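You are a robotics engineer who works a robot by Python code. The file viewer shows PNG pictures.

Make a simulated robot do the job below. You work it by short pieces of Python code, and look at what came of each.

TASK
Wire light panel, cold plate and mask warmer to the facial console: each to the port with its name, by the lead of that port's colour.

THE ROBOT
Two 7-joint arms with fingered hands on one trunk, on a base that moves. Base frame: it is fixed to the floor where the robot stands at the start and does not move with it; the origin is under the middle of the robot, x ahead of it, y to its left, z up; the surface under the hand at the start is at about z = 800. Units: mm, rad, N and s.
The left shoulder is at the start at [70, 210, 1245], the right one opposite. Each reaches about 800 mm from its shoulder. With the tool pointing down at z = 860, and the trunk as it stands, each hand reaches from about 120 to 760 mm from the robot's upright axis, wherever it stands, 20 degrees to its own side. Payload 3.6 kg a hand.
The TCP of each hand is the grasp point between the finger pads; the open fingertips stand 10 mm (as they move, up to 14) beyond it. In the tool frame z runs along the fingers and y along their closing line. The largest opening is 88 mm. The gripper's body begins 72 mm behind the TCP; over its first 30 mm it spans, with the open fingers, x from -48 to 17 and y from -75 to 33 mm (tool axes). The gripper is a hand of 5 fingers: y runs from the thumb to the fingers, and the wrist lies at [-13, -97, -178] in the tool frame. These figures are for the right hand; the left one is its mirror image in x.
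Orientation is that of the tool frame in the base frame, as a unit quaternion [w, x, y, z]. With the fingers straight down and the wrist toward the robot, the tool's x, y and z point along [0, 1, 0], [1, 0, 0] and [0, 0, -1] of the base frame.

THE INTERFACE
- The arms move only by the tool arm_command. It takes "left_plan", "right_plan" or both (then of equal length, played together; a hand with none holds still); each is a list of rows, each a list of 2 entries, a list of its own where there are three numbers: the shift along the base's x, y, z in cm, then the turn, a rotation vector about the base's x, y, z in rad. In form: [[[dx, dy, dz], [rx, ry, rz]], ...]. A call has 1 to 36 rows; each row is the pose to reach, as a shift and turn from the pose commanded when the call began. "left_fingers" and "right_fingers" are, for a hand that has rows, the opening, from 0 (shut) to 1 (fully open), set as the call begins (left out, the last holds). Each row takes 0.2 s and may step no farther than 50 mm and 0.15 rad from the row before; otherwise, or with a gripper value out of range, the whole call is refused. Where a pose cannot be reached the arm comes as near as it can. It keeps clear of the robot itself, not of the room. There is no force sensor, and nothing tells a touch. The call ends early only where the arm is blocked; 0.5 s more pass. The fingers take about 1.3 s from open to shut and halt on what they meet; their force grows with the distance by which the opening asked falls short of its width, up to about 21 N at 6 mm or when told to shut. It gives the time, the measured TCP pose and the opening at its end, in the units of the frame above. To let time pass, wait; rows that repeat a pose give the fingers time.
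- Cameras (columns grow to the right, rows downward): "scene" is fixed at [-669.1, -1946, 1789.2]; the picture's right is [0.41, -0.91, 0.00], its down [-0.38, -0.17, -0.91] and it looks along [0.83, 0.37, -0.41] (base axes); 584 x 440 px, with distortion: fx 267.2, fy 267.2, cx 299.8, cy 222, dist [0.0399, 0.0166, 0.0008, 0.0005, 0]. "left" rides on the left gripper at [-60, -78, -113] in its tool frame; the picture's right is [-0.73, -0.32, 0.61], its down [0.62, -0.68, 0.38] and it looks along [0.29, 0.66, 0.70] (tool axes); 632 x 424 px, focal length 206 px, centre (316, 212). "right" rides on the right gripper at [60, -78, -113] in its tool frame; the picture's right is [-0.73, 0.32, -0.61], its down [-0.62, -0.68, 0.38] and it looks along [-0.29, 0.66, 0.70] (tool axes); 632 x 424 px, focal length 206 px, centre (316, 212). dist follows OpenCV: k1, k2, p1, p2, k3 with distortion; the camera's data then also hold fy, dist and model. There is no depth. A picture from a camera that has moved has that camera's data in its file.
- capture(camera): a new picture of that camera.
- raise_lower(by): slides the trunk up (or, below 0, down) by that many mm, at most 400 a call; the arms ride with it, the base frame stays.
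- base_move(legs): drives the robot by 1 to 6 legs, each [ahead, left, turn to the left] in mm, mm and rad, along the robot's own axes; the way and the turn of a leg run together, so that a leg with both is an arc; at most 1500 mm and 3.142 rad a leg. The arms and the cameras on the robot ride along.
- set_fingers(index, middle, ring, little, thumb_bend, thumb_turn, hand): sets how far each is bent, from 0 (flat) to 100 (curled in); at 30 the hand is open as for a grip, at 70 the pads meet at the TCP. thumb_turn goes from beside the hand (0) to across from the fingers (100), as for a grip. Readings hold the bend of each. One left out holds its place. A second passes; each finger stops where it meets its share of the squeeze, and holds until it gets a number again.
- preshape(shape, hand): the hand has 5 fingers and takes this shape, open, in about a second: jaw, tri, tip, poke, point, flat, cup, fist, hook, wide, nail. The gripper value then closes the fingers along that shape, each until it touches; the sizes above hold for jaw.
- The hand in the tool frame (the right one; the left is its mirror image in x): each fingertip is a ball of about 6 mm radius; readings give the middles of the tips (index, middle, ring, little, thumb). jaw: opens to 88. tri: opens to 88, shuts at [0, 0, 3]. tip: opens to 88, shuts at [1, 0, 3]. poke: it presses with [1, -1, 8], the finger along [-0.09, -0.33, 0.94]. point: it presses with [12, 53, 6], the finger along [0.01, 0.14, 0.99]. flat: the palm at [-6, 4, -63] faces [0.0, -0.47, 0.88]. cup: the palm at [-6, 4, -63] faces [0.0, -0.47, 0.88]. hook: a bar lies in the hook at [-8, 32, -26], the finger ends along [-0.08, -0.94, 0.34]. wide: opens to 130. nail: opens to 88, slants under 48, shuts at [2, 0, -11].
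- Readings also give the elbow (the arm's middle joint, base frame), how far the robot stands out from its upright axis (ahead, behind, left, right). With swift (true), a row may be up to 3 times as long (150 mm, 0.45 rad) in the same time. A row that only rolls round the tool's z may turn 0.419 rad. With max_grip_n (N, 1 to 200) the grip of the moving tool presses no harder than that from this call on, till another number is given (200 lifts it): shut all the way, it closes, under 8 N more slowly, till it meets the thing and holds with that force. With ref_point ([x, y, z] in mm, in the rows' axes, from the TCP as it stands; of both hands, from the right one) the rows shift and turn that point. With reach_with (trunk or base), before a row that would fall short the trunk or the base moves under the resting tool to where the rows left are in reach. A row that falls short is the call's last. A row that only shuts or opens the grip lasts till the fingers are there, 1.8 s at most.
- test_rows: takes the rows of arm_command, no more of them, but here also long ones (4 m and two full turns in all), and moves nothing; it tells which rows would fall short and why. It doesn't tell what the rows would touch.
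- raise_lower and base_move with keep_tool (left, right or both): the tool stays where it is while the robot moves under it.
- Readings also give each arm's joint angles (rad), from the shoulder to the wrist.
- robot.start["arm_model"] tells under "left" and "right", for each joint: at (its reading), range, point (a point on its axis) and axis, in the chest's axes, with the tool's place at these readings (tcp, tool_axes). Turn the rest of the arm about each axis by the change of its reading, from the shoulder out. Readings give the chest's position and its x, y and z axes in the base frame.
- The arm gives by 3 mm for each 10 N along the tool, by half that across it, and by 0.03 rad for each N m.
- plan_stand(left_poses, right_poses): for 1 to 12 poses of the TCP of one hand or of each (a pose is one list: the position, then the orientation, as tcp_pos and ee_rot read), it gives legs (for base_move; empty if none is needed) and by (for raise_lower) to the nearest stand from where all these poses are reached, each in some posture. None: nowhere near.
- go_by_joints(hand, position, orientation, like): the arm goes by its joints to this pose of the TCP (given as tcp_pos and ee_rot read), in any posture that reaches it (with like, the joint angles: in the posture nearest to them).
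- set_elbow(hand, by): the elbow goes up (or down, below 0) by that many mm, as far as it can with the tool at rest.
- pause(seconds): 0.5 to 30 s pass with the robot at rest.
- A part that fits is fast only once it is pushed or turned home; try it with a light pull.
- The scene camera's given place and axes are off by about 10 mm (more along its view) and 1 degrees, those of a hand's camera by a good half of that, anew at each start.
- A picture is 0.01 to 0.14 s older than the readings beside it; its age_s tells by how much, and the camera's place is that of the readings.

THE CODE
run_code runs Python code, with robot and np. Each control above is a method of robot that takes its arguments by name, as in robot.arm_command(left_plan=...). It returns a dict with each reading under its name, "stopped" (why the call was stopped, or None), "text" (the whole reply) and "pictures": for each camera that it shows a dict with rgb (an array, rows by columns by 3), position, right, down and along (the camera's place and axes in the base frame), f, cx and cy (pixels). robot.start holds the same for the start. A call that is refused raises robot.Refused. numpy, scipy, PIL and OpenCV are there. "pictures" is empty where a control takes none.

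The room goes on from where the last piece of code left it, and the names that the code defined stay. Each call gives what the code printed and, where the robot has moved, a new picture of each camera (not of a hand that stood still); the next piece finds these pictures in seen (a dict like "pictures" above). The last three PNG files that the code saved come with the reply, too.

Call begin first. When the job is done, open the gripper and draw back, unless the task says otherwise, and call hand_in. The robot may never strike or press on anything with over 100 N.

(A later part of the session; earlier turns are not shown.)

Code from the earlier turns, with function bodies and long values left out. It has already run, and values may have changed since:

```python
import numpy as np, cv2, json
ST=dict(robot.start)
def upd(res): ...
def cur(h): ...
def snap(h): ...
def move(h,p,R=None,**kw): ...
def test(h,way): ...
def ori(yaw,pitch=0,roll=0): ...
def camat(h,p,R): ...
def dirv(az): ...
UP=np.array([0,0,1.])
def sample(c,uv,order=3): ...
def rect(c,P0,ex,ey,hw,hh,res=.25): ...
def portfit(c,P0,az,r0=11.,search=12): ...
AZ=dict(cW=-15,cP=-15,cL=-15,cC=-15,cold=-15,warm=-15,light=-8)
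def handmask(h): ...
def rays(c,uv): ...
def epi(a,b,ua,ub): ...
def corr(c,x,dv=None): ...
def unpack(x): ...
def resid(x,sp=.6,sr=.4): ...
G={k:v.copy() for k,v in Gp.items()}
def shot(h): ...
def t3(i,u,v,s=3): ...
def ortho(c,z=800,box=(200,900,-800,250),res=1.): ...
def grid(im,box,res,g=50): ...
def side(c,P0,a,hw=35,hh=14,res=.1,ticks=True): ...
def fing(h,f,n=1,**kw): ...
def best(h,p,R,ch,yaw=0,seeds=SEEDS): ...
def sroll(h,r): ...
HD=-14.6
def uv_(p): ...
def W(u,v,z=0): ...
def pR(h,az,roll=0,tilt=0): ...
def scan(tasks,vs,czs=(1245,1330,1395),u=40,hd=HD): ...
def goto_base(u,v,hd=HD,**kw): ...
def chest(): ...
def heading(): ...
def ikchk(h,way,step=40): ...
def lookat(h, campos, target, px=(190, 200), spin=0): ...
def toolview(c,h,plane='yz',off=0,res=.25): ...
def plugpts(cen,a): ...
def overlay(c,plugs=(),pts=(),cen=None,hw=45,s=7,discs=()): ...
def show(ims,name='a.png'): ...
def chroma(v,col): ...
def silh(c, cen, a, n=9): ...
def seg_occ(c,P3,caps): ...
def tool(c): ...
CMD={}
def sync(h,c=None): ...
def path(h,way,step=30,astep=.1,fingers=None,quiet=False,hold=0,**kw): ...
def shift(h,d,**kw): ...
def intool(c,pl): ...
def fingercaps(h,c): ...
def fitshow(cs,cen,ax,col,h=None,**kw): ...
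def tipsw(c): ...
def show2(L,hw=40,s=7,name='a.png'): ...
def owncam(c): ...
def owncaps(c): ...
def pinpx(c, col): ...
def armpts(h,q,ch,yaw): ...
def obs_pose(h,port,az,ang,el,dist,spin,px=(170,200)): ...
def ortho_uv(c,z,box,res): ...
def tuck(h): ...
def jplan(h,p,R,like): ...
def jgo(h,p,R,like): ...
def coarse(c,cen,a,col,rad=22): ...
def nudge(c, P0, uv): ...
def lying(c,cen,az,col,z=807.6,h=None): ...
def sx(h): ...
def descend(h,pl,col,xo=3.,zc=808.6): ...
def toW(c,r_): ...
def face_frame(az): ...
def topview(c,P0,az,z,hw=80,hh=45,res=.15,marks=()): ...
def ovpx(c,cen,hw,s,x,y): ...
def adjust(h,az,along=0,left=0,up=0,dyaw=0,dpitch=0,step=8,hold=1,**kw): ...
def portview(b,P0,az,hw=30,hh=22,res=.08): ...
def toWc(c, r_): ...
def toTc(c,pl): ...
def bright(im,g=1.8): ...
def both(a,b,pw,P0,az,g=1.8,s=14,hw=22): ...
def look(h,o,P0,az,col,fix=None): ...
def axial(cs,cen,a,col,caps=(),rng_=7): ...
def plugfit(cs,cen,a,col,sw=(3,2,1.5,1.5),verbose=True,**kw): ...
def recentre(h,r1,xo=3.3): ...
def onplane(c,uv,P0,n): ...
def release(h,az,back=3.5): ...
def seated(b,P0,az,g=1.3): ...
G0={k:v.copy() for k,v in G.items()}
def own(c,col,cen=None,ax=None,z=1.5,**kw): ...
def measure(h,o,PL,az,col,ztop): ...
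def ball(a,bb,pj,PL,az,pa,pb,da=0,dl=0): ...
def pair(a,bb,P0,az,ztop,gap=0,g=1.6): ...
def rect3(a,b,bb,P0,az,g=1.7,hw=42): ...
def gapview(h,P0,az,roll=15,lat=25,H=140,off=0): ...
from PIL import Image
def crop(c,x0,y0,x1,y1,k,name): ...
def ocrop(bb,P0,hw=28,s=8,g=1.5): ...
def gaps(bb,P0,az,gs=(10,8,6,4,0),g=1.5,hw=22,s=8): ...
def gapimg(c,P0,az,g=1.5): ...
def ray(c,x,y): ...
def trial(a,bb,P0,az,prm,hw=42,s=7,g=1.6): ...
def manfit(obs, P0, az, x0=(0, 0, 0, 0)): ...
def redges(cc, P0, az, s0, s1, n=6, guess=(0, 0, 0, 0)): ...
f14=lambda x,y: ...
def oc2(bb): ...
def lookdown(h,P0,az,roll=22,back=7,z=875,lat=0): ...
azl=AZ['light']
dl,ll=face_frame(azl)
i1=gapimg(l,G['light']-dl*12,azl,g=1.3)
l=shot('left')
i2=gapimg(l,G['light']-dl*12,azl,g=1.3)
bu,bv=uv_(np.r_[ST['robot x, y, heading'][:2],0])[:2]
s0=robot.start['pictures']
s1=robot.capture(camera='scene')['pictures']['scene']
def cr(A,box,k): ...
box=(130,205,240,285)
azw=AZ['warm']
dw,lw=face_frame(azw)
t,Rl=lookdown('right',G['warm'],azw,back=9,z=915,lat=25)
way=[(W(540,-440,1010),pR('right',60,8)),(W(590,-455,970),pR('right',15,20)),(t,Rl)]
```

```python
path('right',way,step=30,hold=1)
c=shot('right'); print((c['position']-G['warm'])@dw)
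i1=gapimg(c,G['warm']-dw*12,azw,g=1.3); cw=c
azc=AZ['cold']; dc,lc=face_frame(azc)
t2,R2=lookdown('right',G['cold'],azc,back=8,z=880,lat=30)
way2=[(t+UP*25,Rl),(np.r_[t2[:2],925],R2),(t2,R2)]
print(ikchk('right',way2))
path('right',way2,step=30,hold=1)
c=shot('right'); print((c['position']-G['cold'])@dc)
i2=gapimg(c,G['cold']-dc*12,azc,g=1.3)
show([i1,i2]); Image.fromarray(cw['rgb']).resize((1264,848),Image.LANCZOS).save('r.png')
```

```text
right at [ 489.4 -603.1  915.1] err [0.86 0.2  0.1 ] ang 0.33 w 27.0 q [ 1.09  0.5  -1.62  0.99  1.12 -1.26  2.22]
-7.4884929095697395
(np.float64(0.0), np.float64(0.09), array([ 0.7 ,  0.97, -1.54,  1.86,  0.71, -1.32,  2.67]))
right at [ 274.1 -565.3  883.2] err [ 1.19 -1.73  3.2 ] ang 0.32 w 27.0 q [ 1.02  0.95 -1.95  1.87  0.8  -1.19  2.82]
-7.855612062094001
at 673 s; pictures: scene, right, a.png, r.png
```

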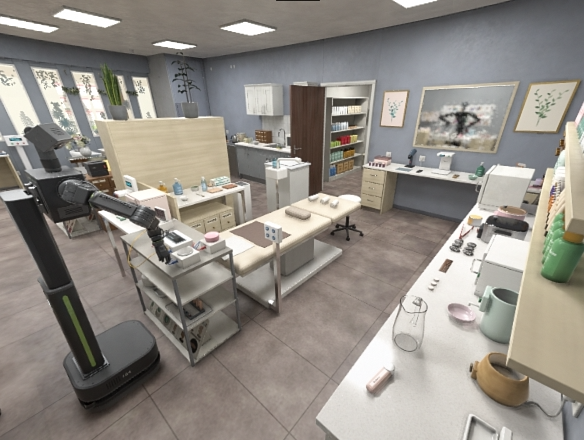

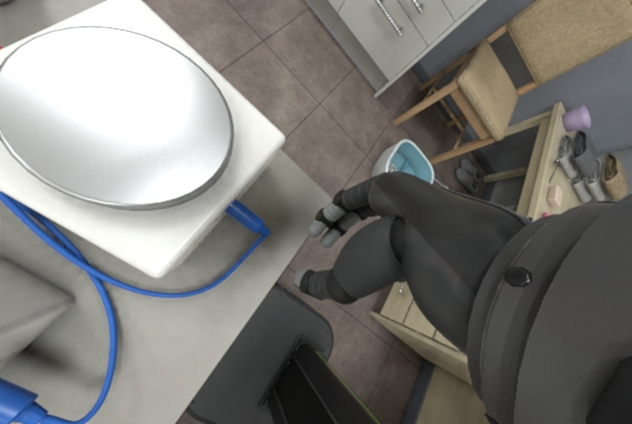

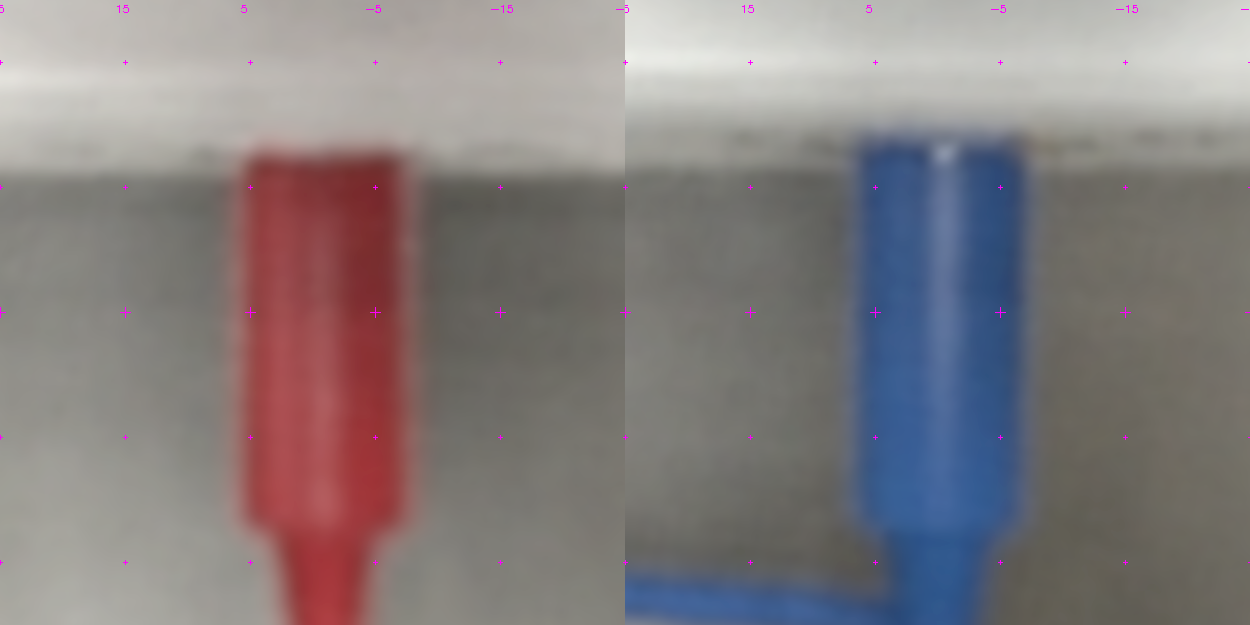

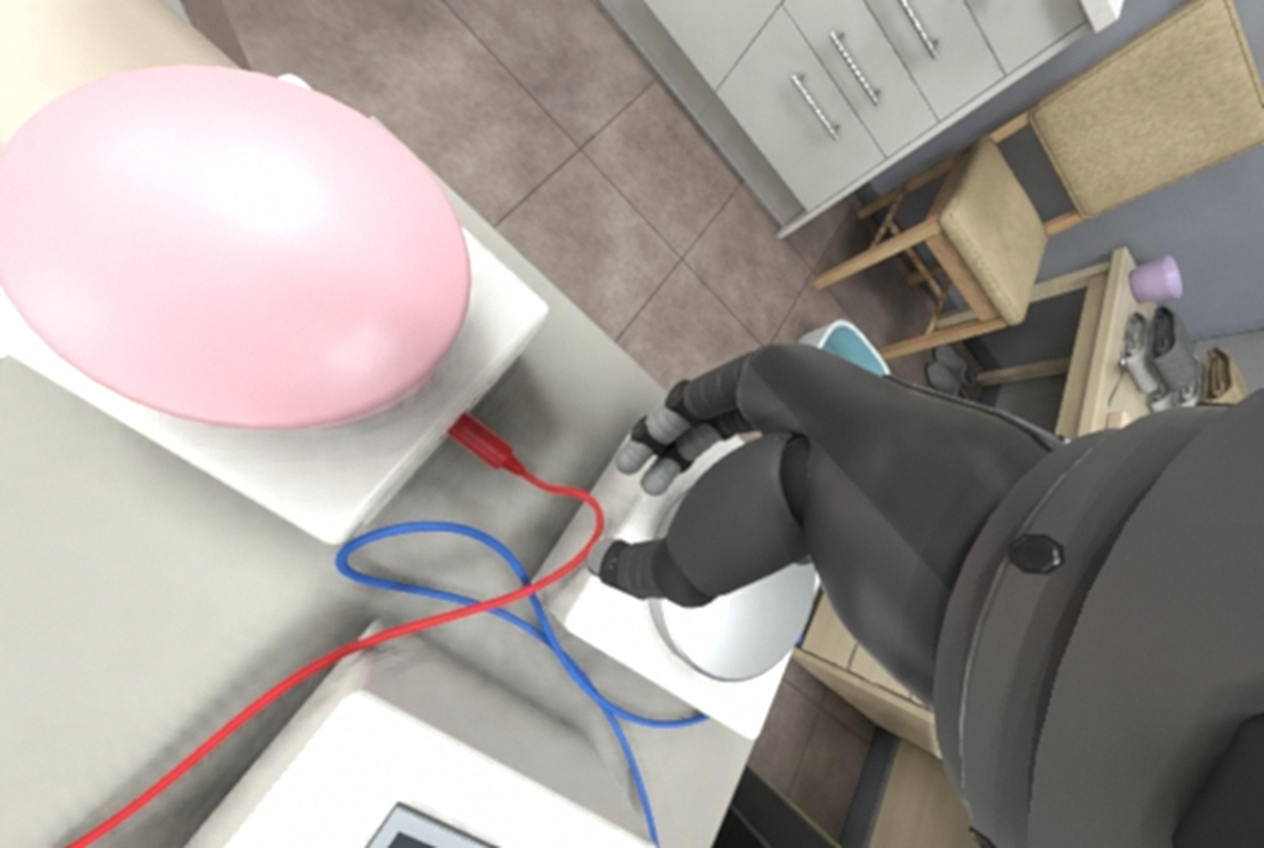

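```python
def straddle(h,P0,az,roll=22,xo=4.5):
    d,l_=face_frame(az); R=pR(h,az,roll); sx=1 if h=='right' else -1
    tcp=P0-d*15-R@np.array([sx*xo,-0.7,2.5])
    path(h,[(tcp-R[:,2]*38-d*6,R),(tcp-R[:,2]*16,R)],step=15,hold=1)
    return tcp,R
tcp,Rs=straddle('right',G['cold'],azc,24)
c=shot('right'); p,R=cur('right')
print(R.T@(G['cold']-dc*15-p))
show([overlay(c,plugs=[(G['cold']-dc*15,dc)],cen=G['cold']-dc*20,hw=60,s=6),np.asarray(Image.fromarray(np.asarray(topview(c,G['cold'],azc,874,hw=75,hh=45,res=0.125))))[:720]])
```

```text
right at [ 317.5 -584.1  857.8] err [-0.49 -0.87  0.2 ] ang 0.29 w 27.0 q [ 1.    0.86 -1.9   1.63  0.91 -1.09  2.66]
[ 4.72 -1.59 19.07]
at 675 s; pictures: scene, right, a.png
```

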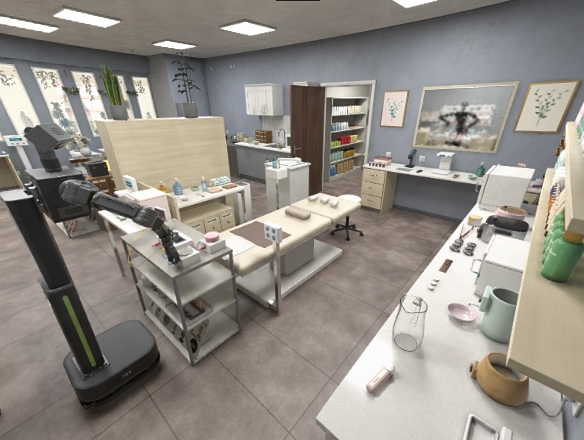

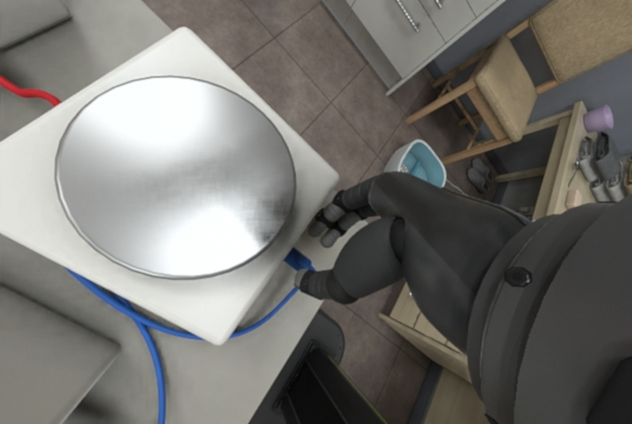

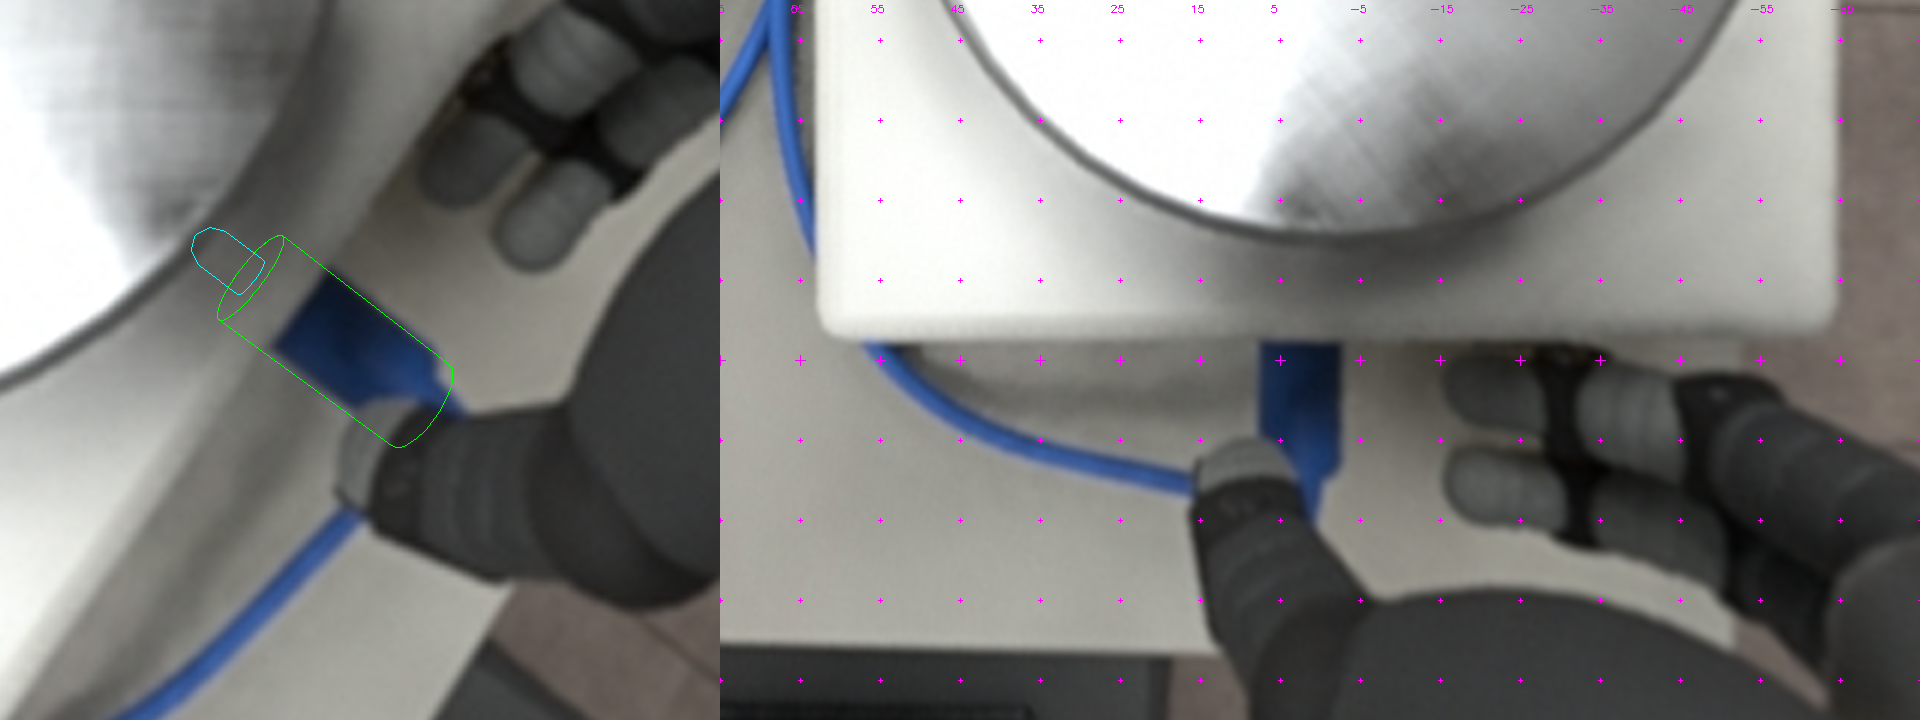

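```python
def repress(h,tcp,R,az,push=4.0):
    d,l_=face_frame(az)
    move(h,tcp,R,step=6,hold=1)
    fing(h,0,n=2,max_grip_n=10); print(ST[h+'_fingertips'],ST[h+'_width'])
    shift(h,d*push,step=1.4,hold=2); print(ST[h+'_fingertips'],ST[h+'_width'])
    c=shot(h)
    fing(h,0.3,n=3)
    p=CMD[h][0].copy()
    path(h,[(p-d*3,R),(p-d*5-R[:,2]*20,R),(p-d*15-R[:,2]*42,R)],step=8)
    return c
c0=repress('right',tcp+dc*1.2,Rs,azc)
move('right',t2+dc*2,R2,step=15,hold=1)
c=shot('right'); print((c['position']-G['cold'])@dc)
i3=gapimg(c,G['cold']-dc*12,azc,g=1.3)
shift('right',-dc*5,step=5,hold=1)
c=shot('right'); print((c['position']-G['cold'])@dc)
i4=gapimg(c,G['cold']-dc*12,azc,g=1.3)
show([i2,i3,i4]); crop(c0,240,170,380,310,6,'b.png')
```

```text
right at [ 319.9 -576.5  843.3] err [-0.83  0.71  0.31] ang 0.35 w 27.0 q [ 0.99  0.81 -1.92  1.58  0.9  -1.06  2.68]
[[6.6, 7.8, 3.1], [-8.4, 7.6, 3.6], [-19.7, -5.3, -49.5], [-29.8, -6.1, -54.2], [-0.7, -11.5, 1.8]] 10.5
right at [ 321.6 -579.   842.9] err [-3.01 -0.82 -0.09] ang 0.06 w 8.2 q [ 0.99  0.81 -1.91  1.56  0.92 -1.05  2.66]
[[7.0, 8.1, 3.5], [-8.4, 7.6, 3.6], [-21.2, -3.6, -55.1], [-31.0, -5.0, -58.7], [-2.0, -11.5, 2.3]] 8.2
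right at [ 307.5 -591.4  882.5] err [ 1.58 -0.28  1.14] ang 0.2 w 27.2 q [ 1.04  0.94 -1.89  1.74  0.9  -1.12  2.66]
right at [ 275.7 -563.9  881.4] err [0.85 0.15 1.4 ] ang 0.33 w 27.2 q [ 1.02  0.94 -1.95  1.87  0.8  -1.19  2.82]
-5.911531883430298
right at [ 270.3 -563.2  879.3] err [ 0.31 -0.36 -0.7 ] ang 0.23 w 27.2 q [ 1.01  0.95 -1.95  1.88  0.79 -1.19  2.83]
-11.098178183774618
at 685 s; pictures: scene, right, a.png, b.png
```

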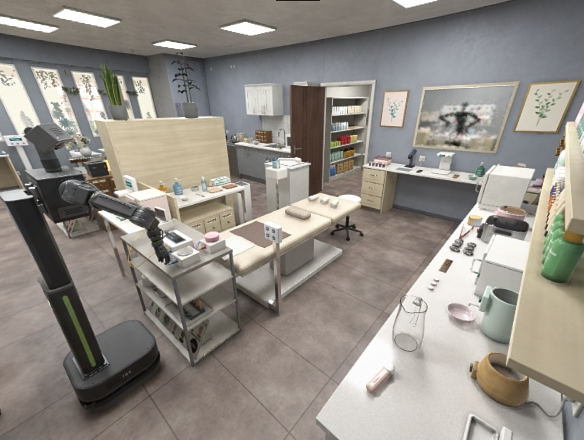

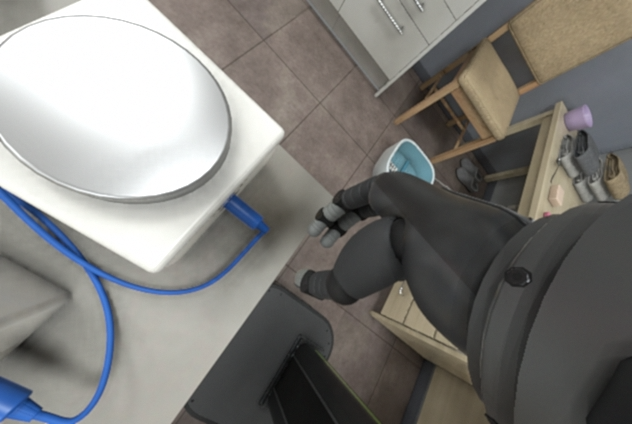

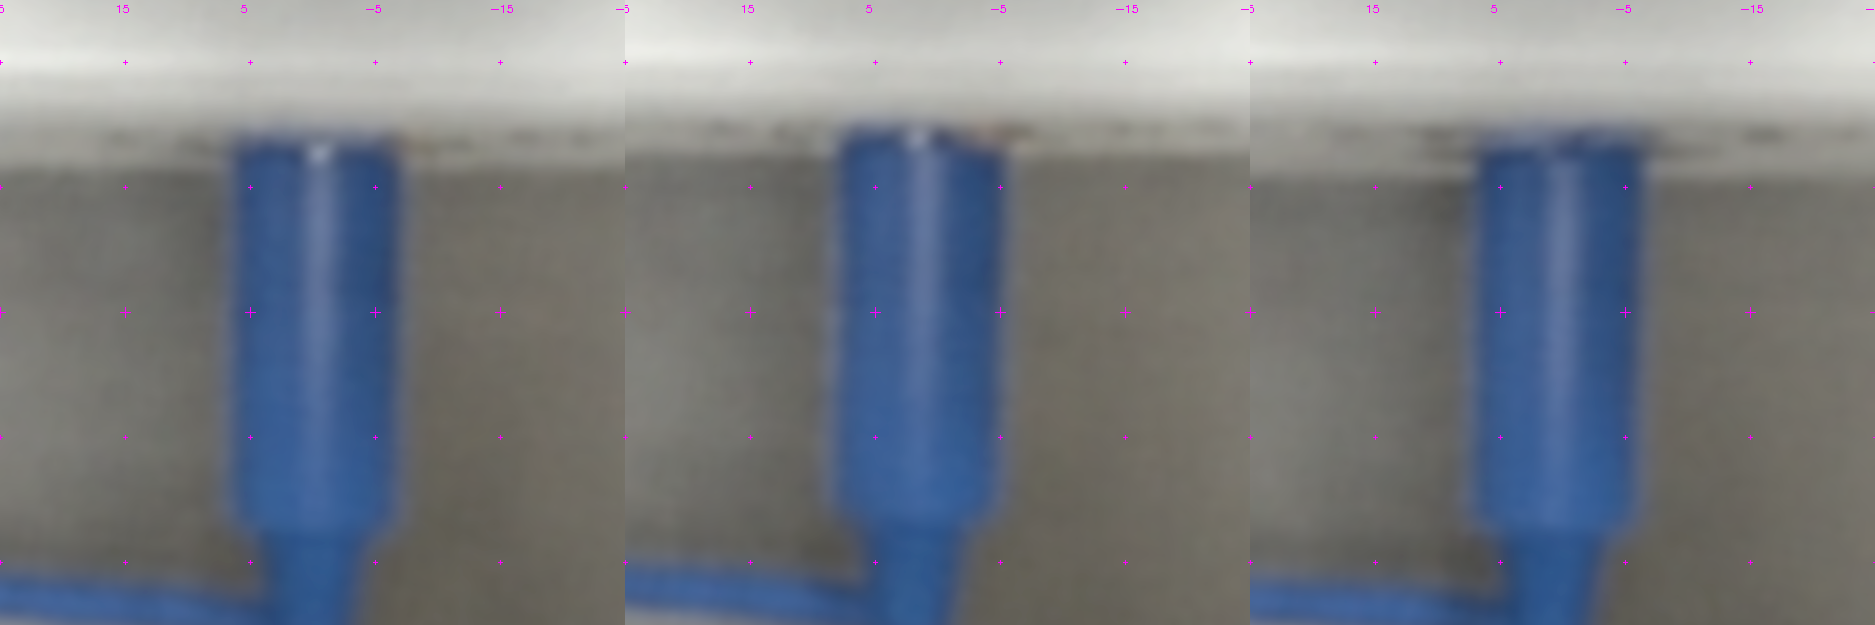

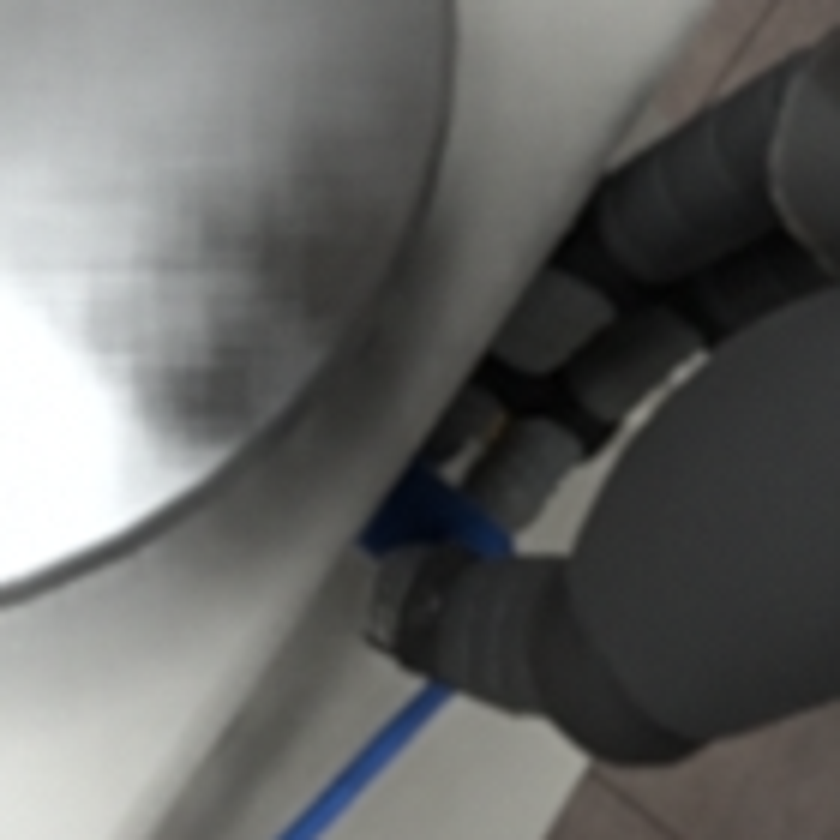

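```python
bu,bv=uv_(np.r_[ST['robot x, y, heading'][:2],0])[:2]
way=[(W(410,-480,950),R2),(W(450,-450,1010),pR('right',30,10)),(W(bu+430,bv-215,1040),ori(HD,25))]
test('right',way); path('right',way,step=40)
r=goto_base(-90,-150); CMD.clear()
fing('right',1.0,n=2,max_grip_n=200); fing('left',1.0,n=2)
r=robot.pause(seconds=5); upd(r)
c=shot('right'); l=shot('left')
print(uv_(cur('left')[0]),uv_(cur('right')[0]),ST['left_width'],ST['right_width'])
crop(c,0,60,380,424,4,'r.png'); crop(l,330,120,632,400,4,'l.png')
s2=robot.capture(camera='scene')['pictures']['scene']
show([cr(s0['scene']['rgb'],(90,130,300,330),4),cr(s2['rgb'],(90,130,300,330),4)])
```

```text
every row is in reach
right fingertips at the last pose, as now bent (base frame): [[380.0, -536.0, 1046.0], [378.0, -552.0, 1046.0], [331.0, -553.0, 1081.0], [325.0, -561.0, 1085.0], [344.0, -535.0, 1030.0]]
right at [ 361.6 -539.  1040.7] err [0.98 0.65 0.7 ] ang 0.37 w 27.2 q [ 1.17  1.11 -2.08  2.3  -0.38 -1.24  1.93]
base [ -90.69 -147.73] -15.1 out [464.0, 267.0, 549.0, 544.0]
[ 329.37   62.13 1059.9 ] [ 340.35 -368.4  1041.6 ] 81.2 81.2
at 710 s; pictures: scene, right, left, r.png, l.png, a.png
```

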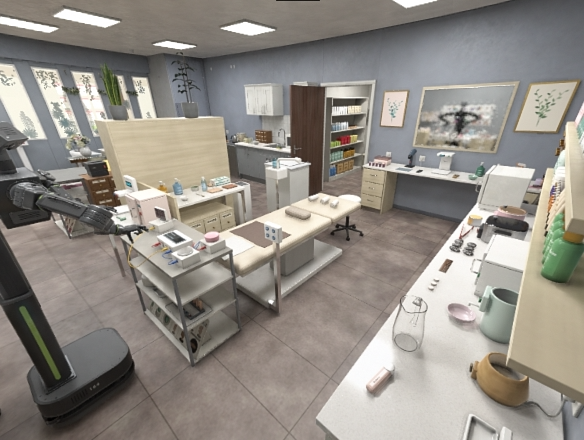

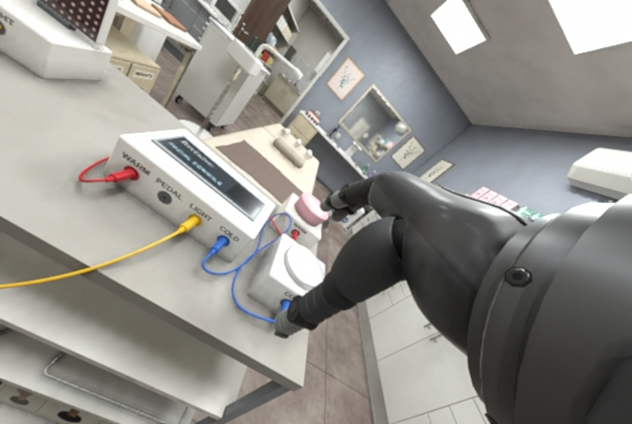

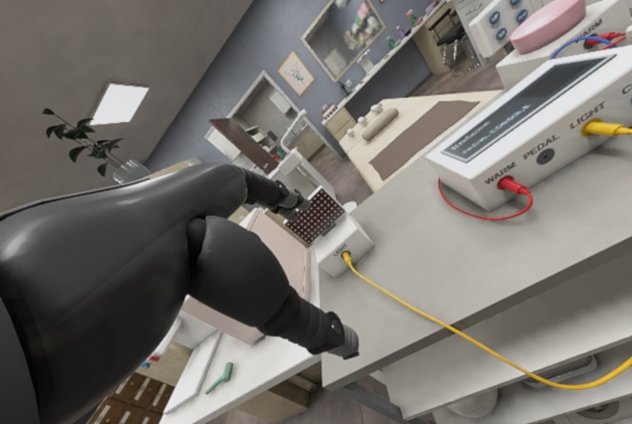

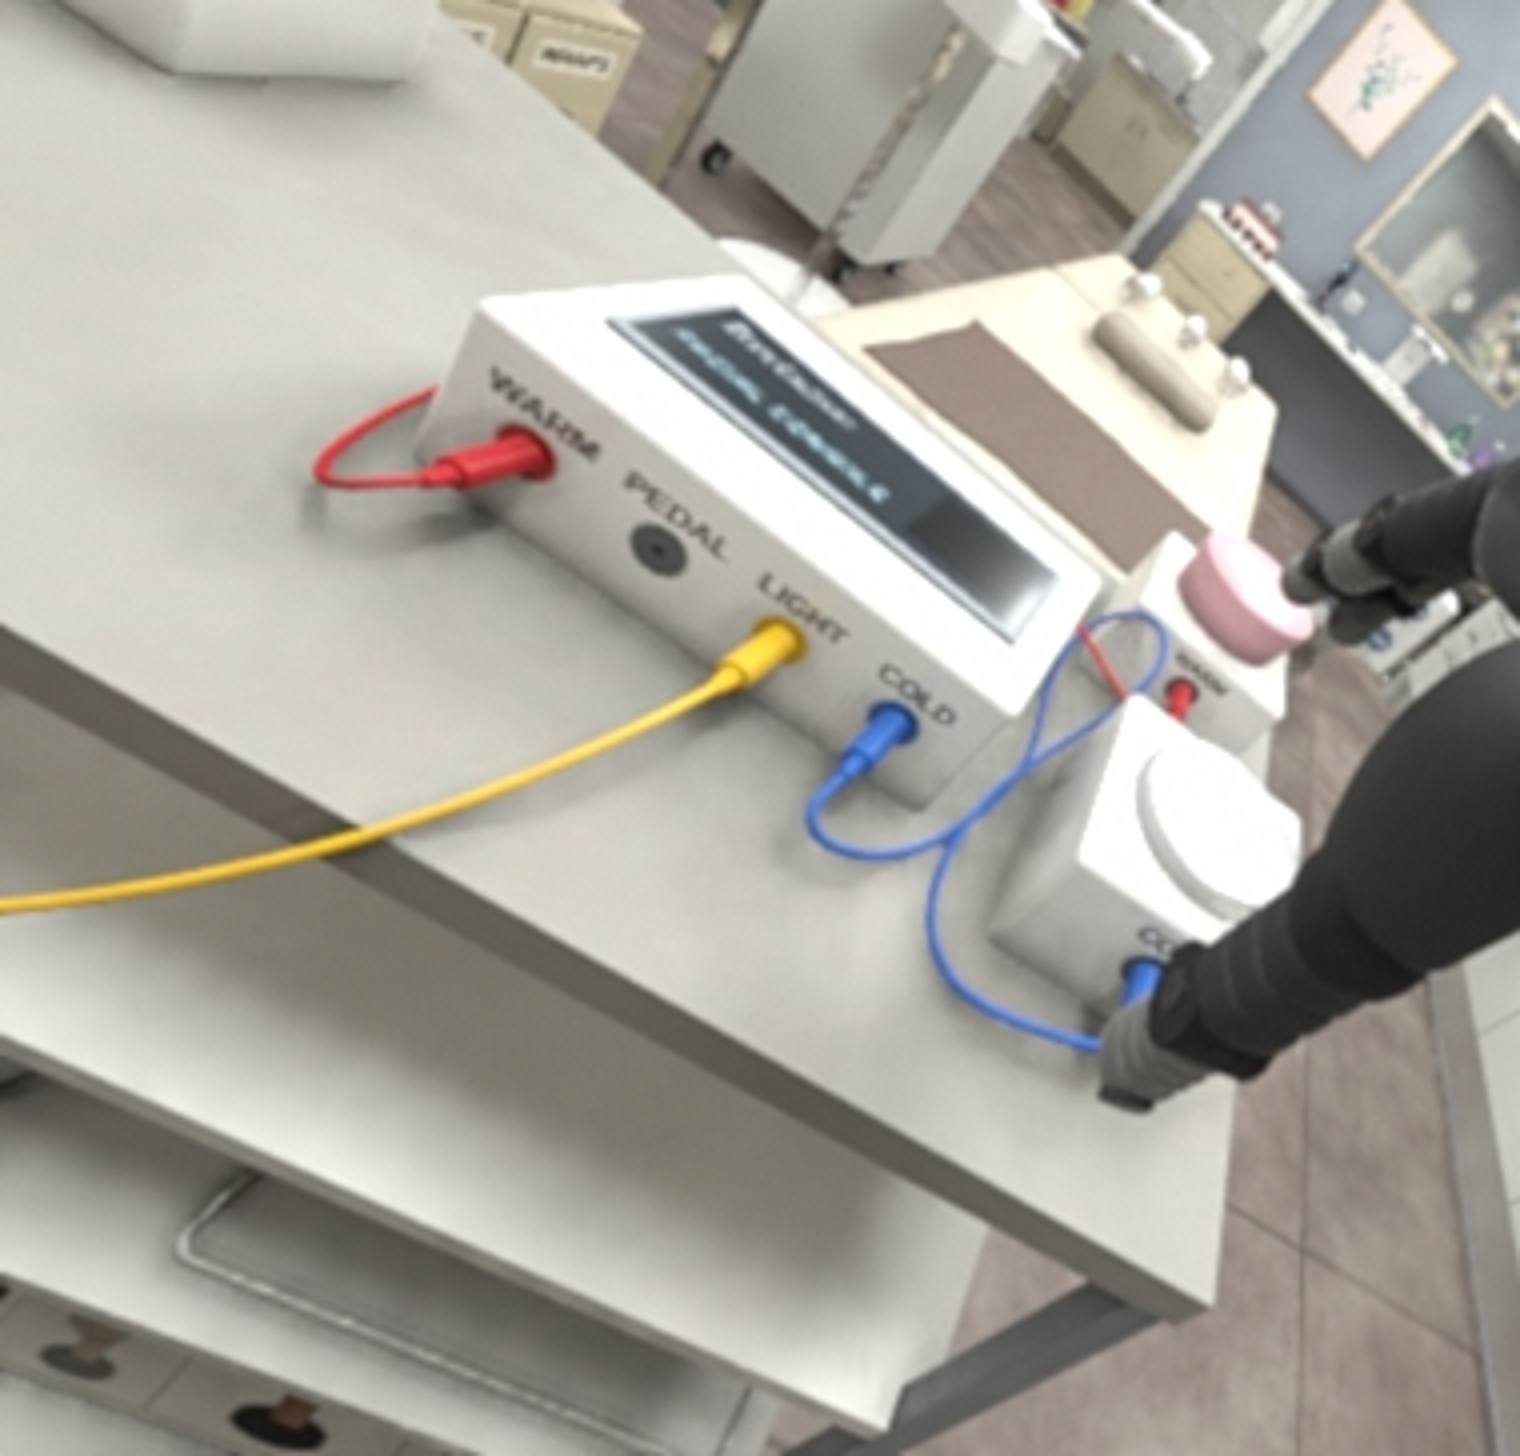

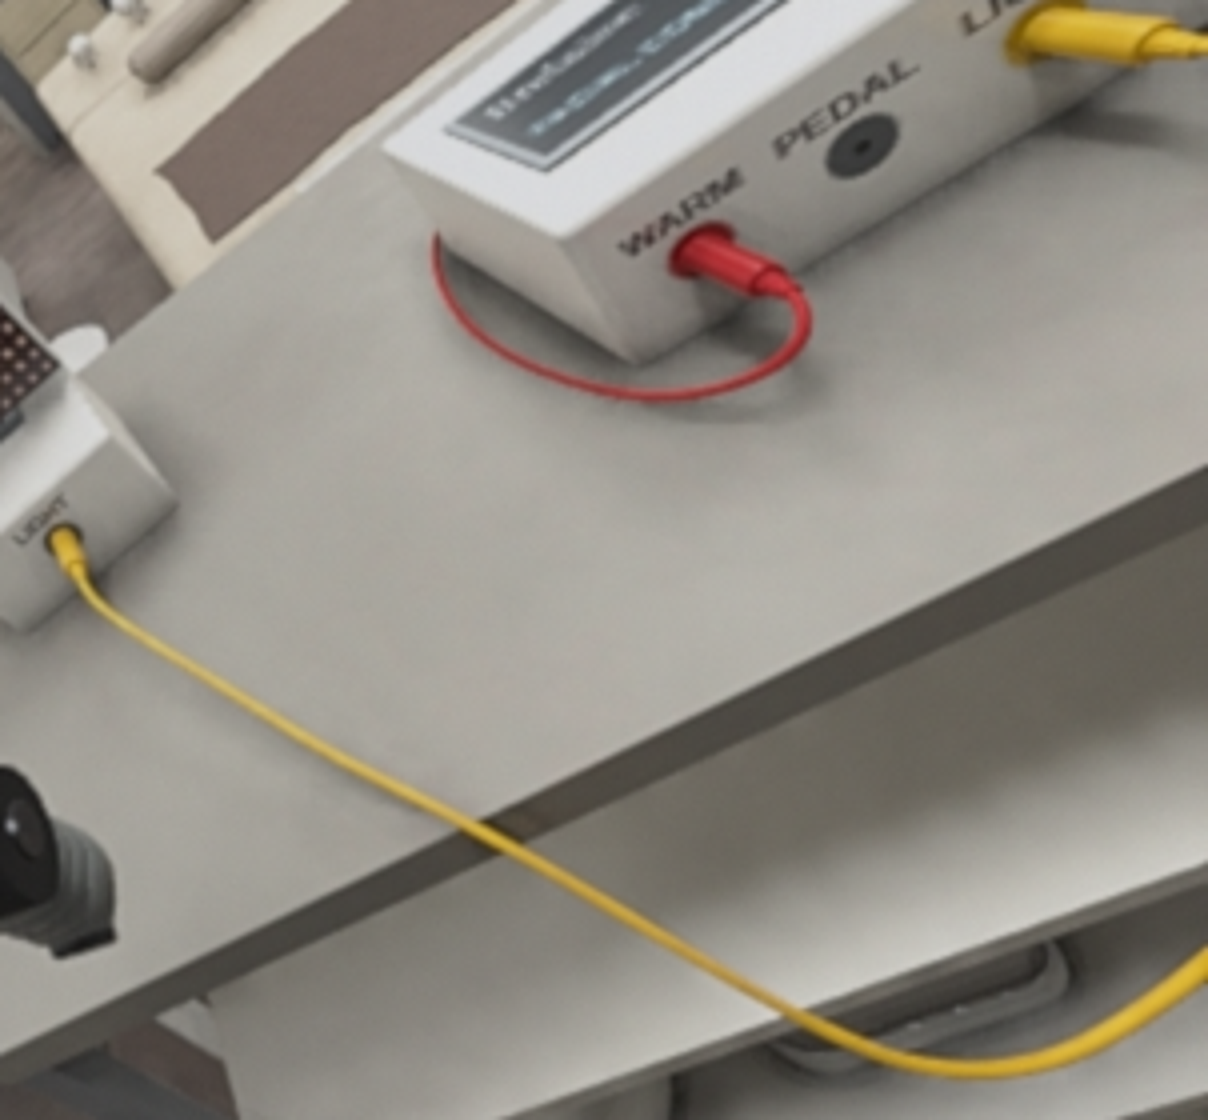

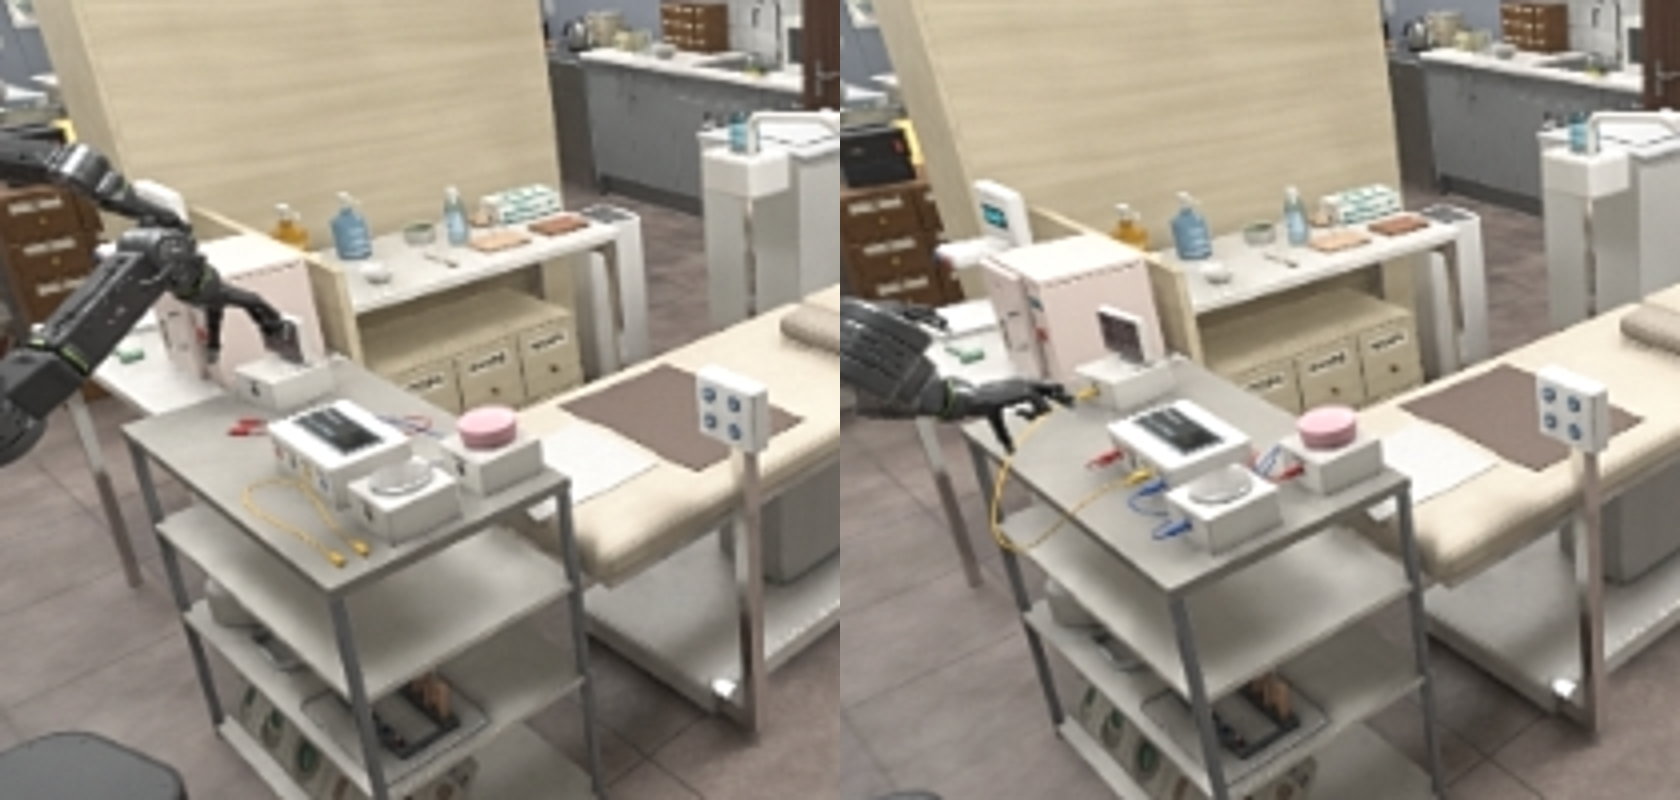

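Request:
hand_in()

```text
Handed in.
```

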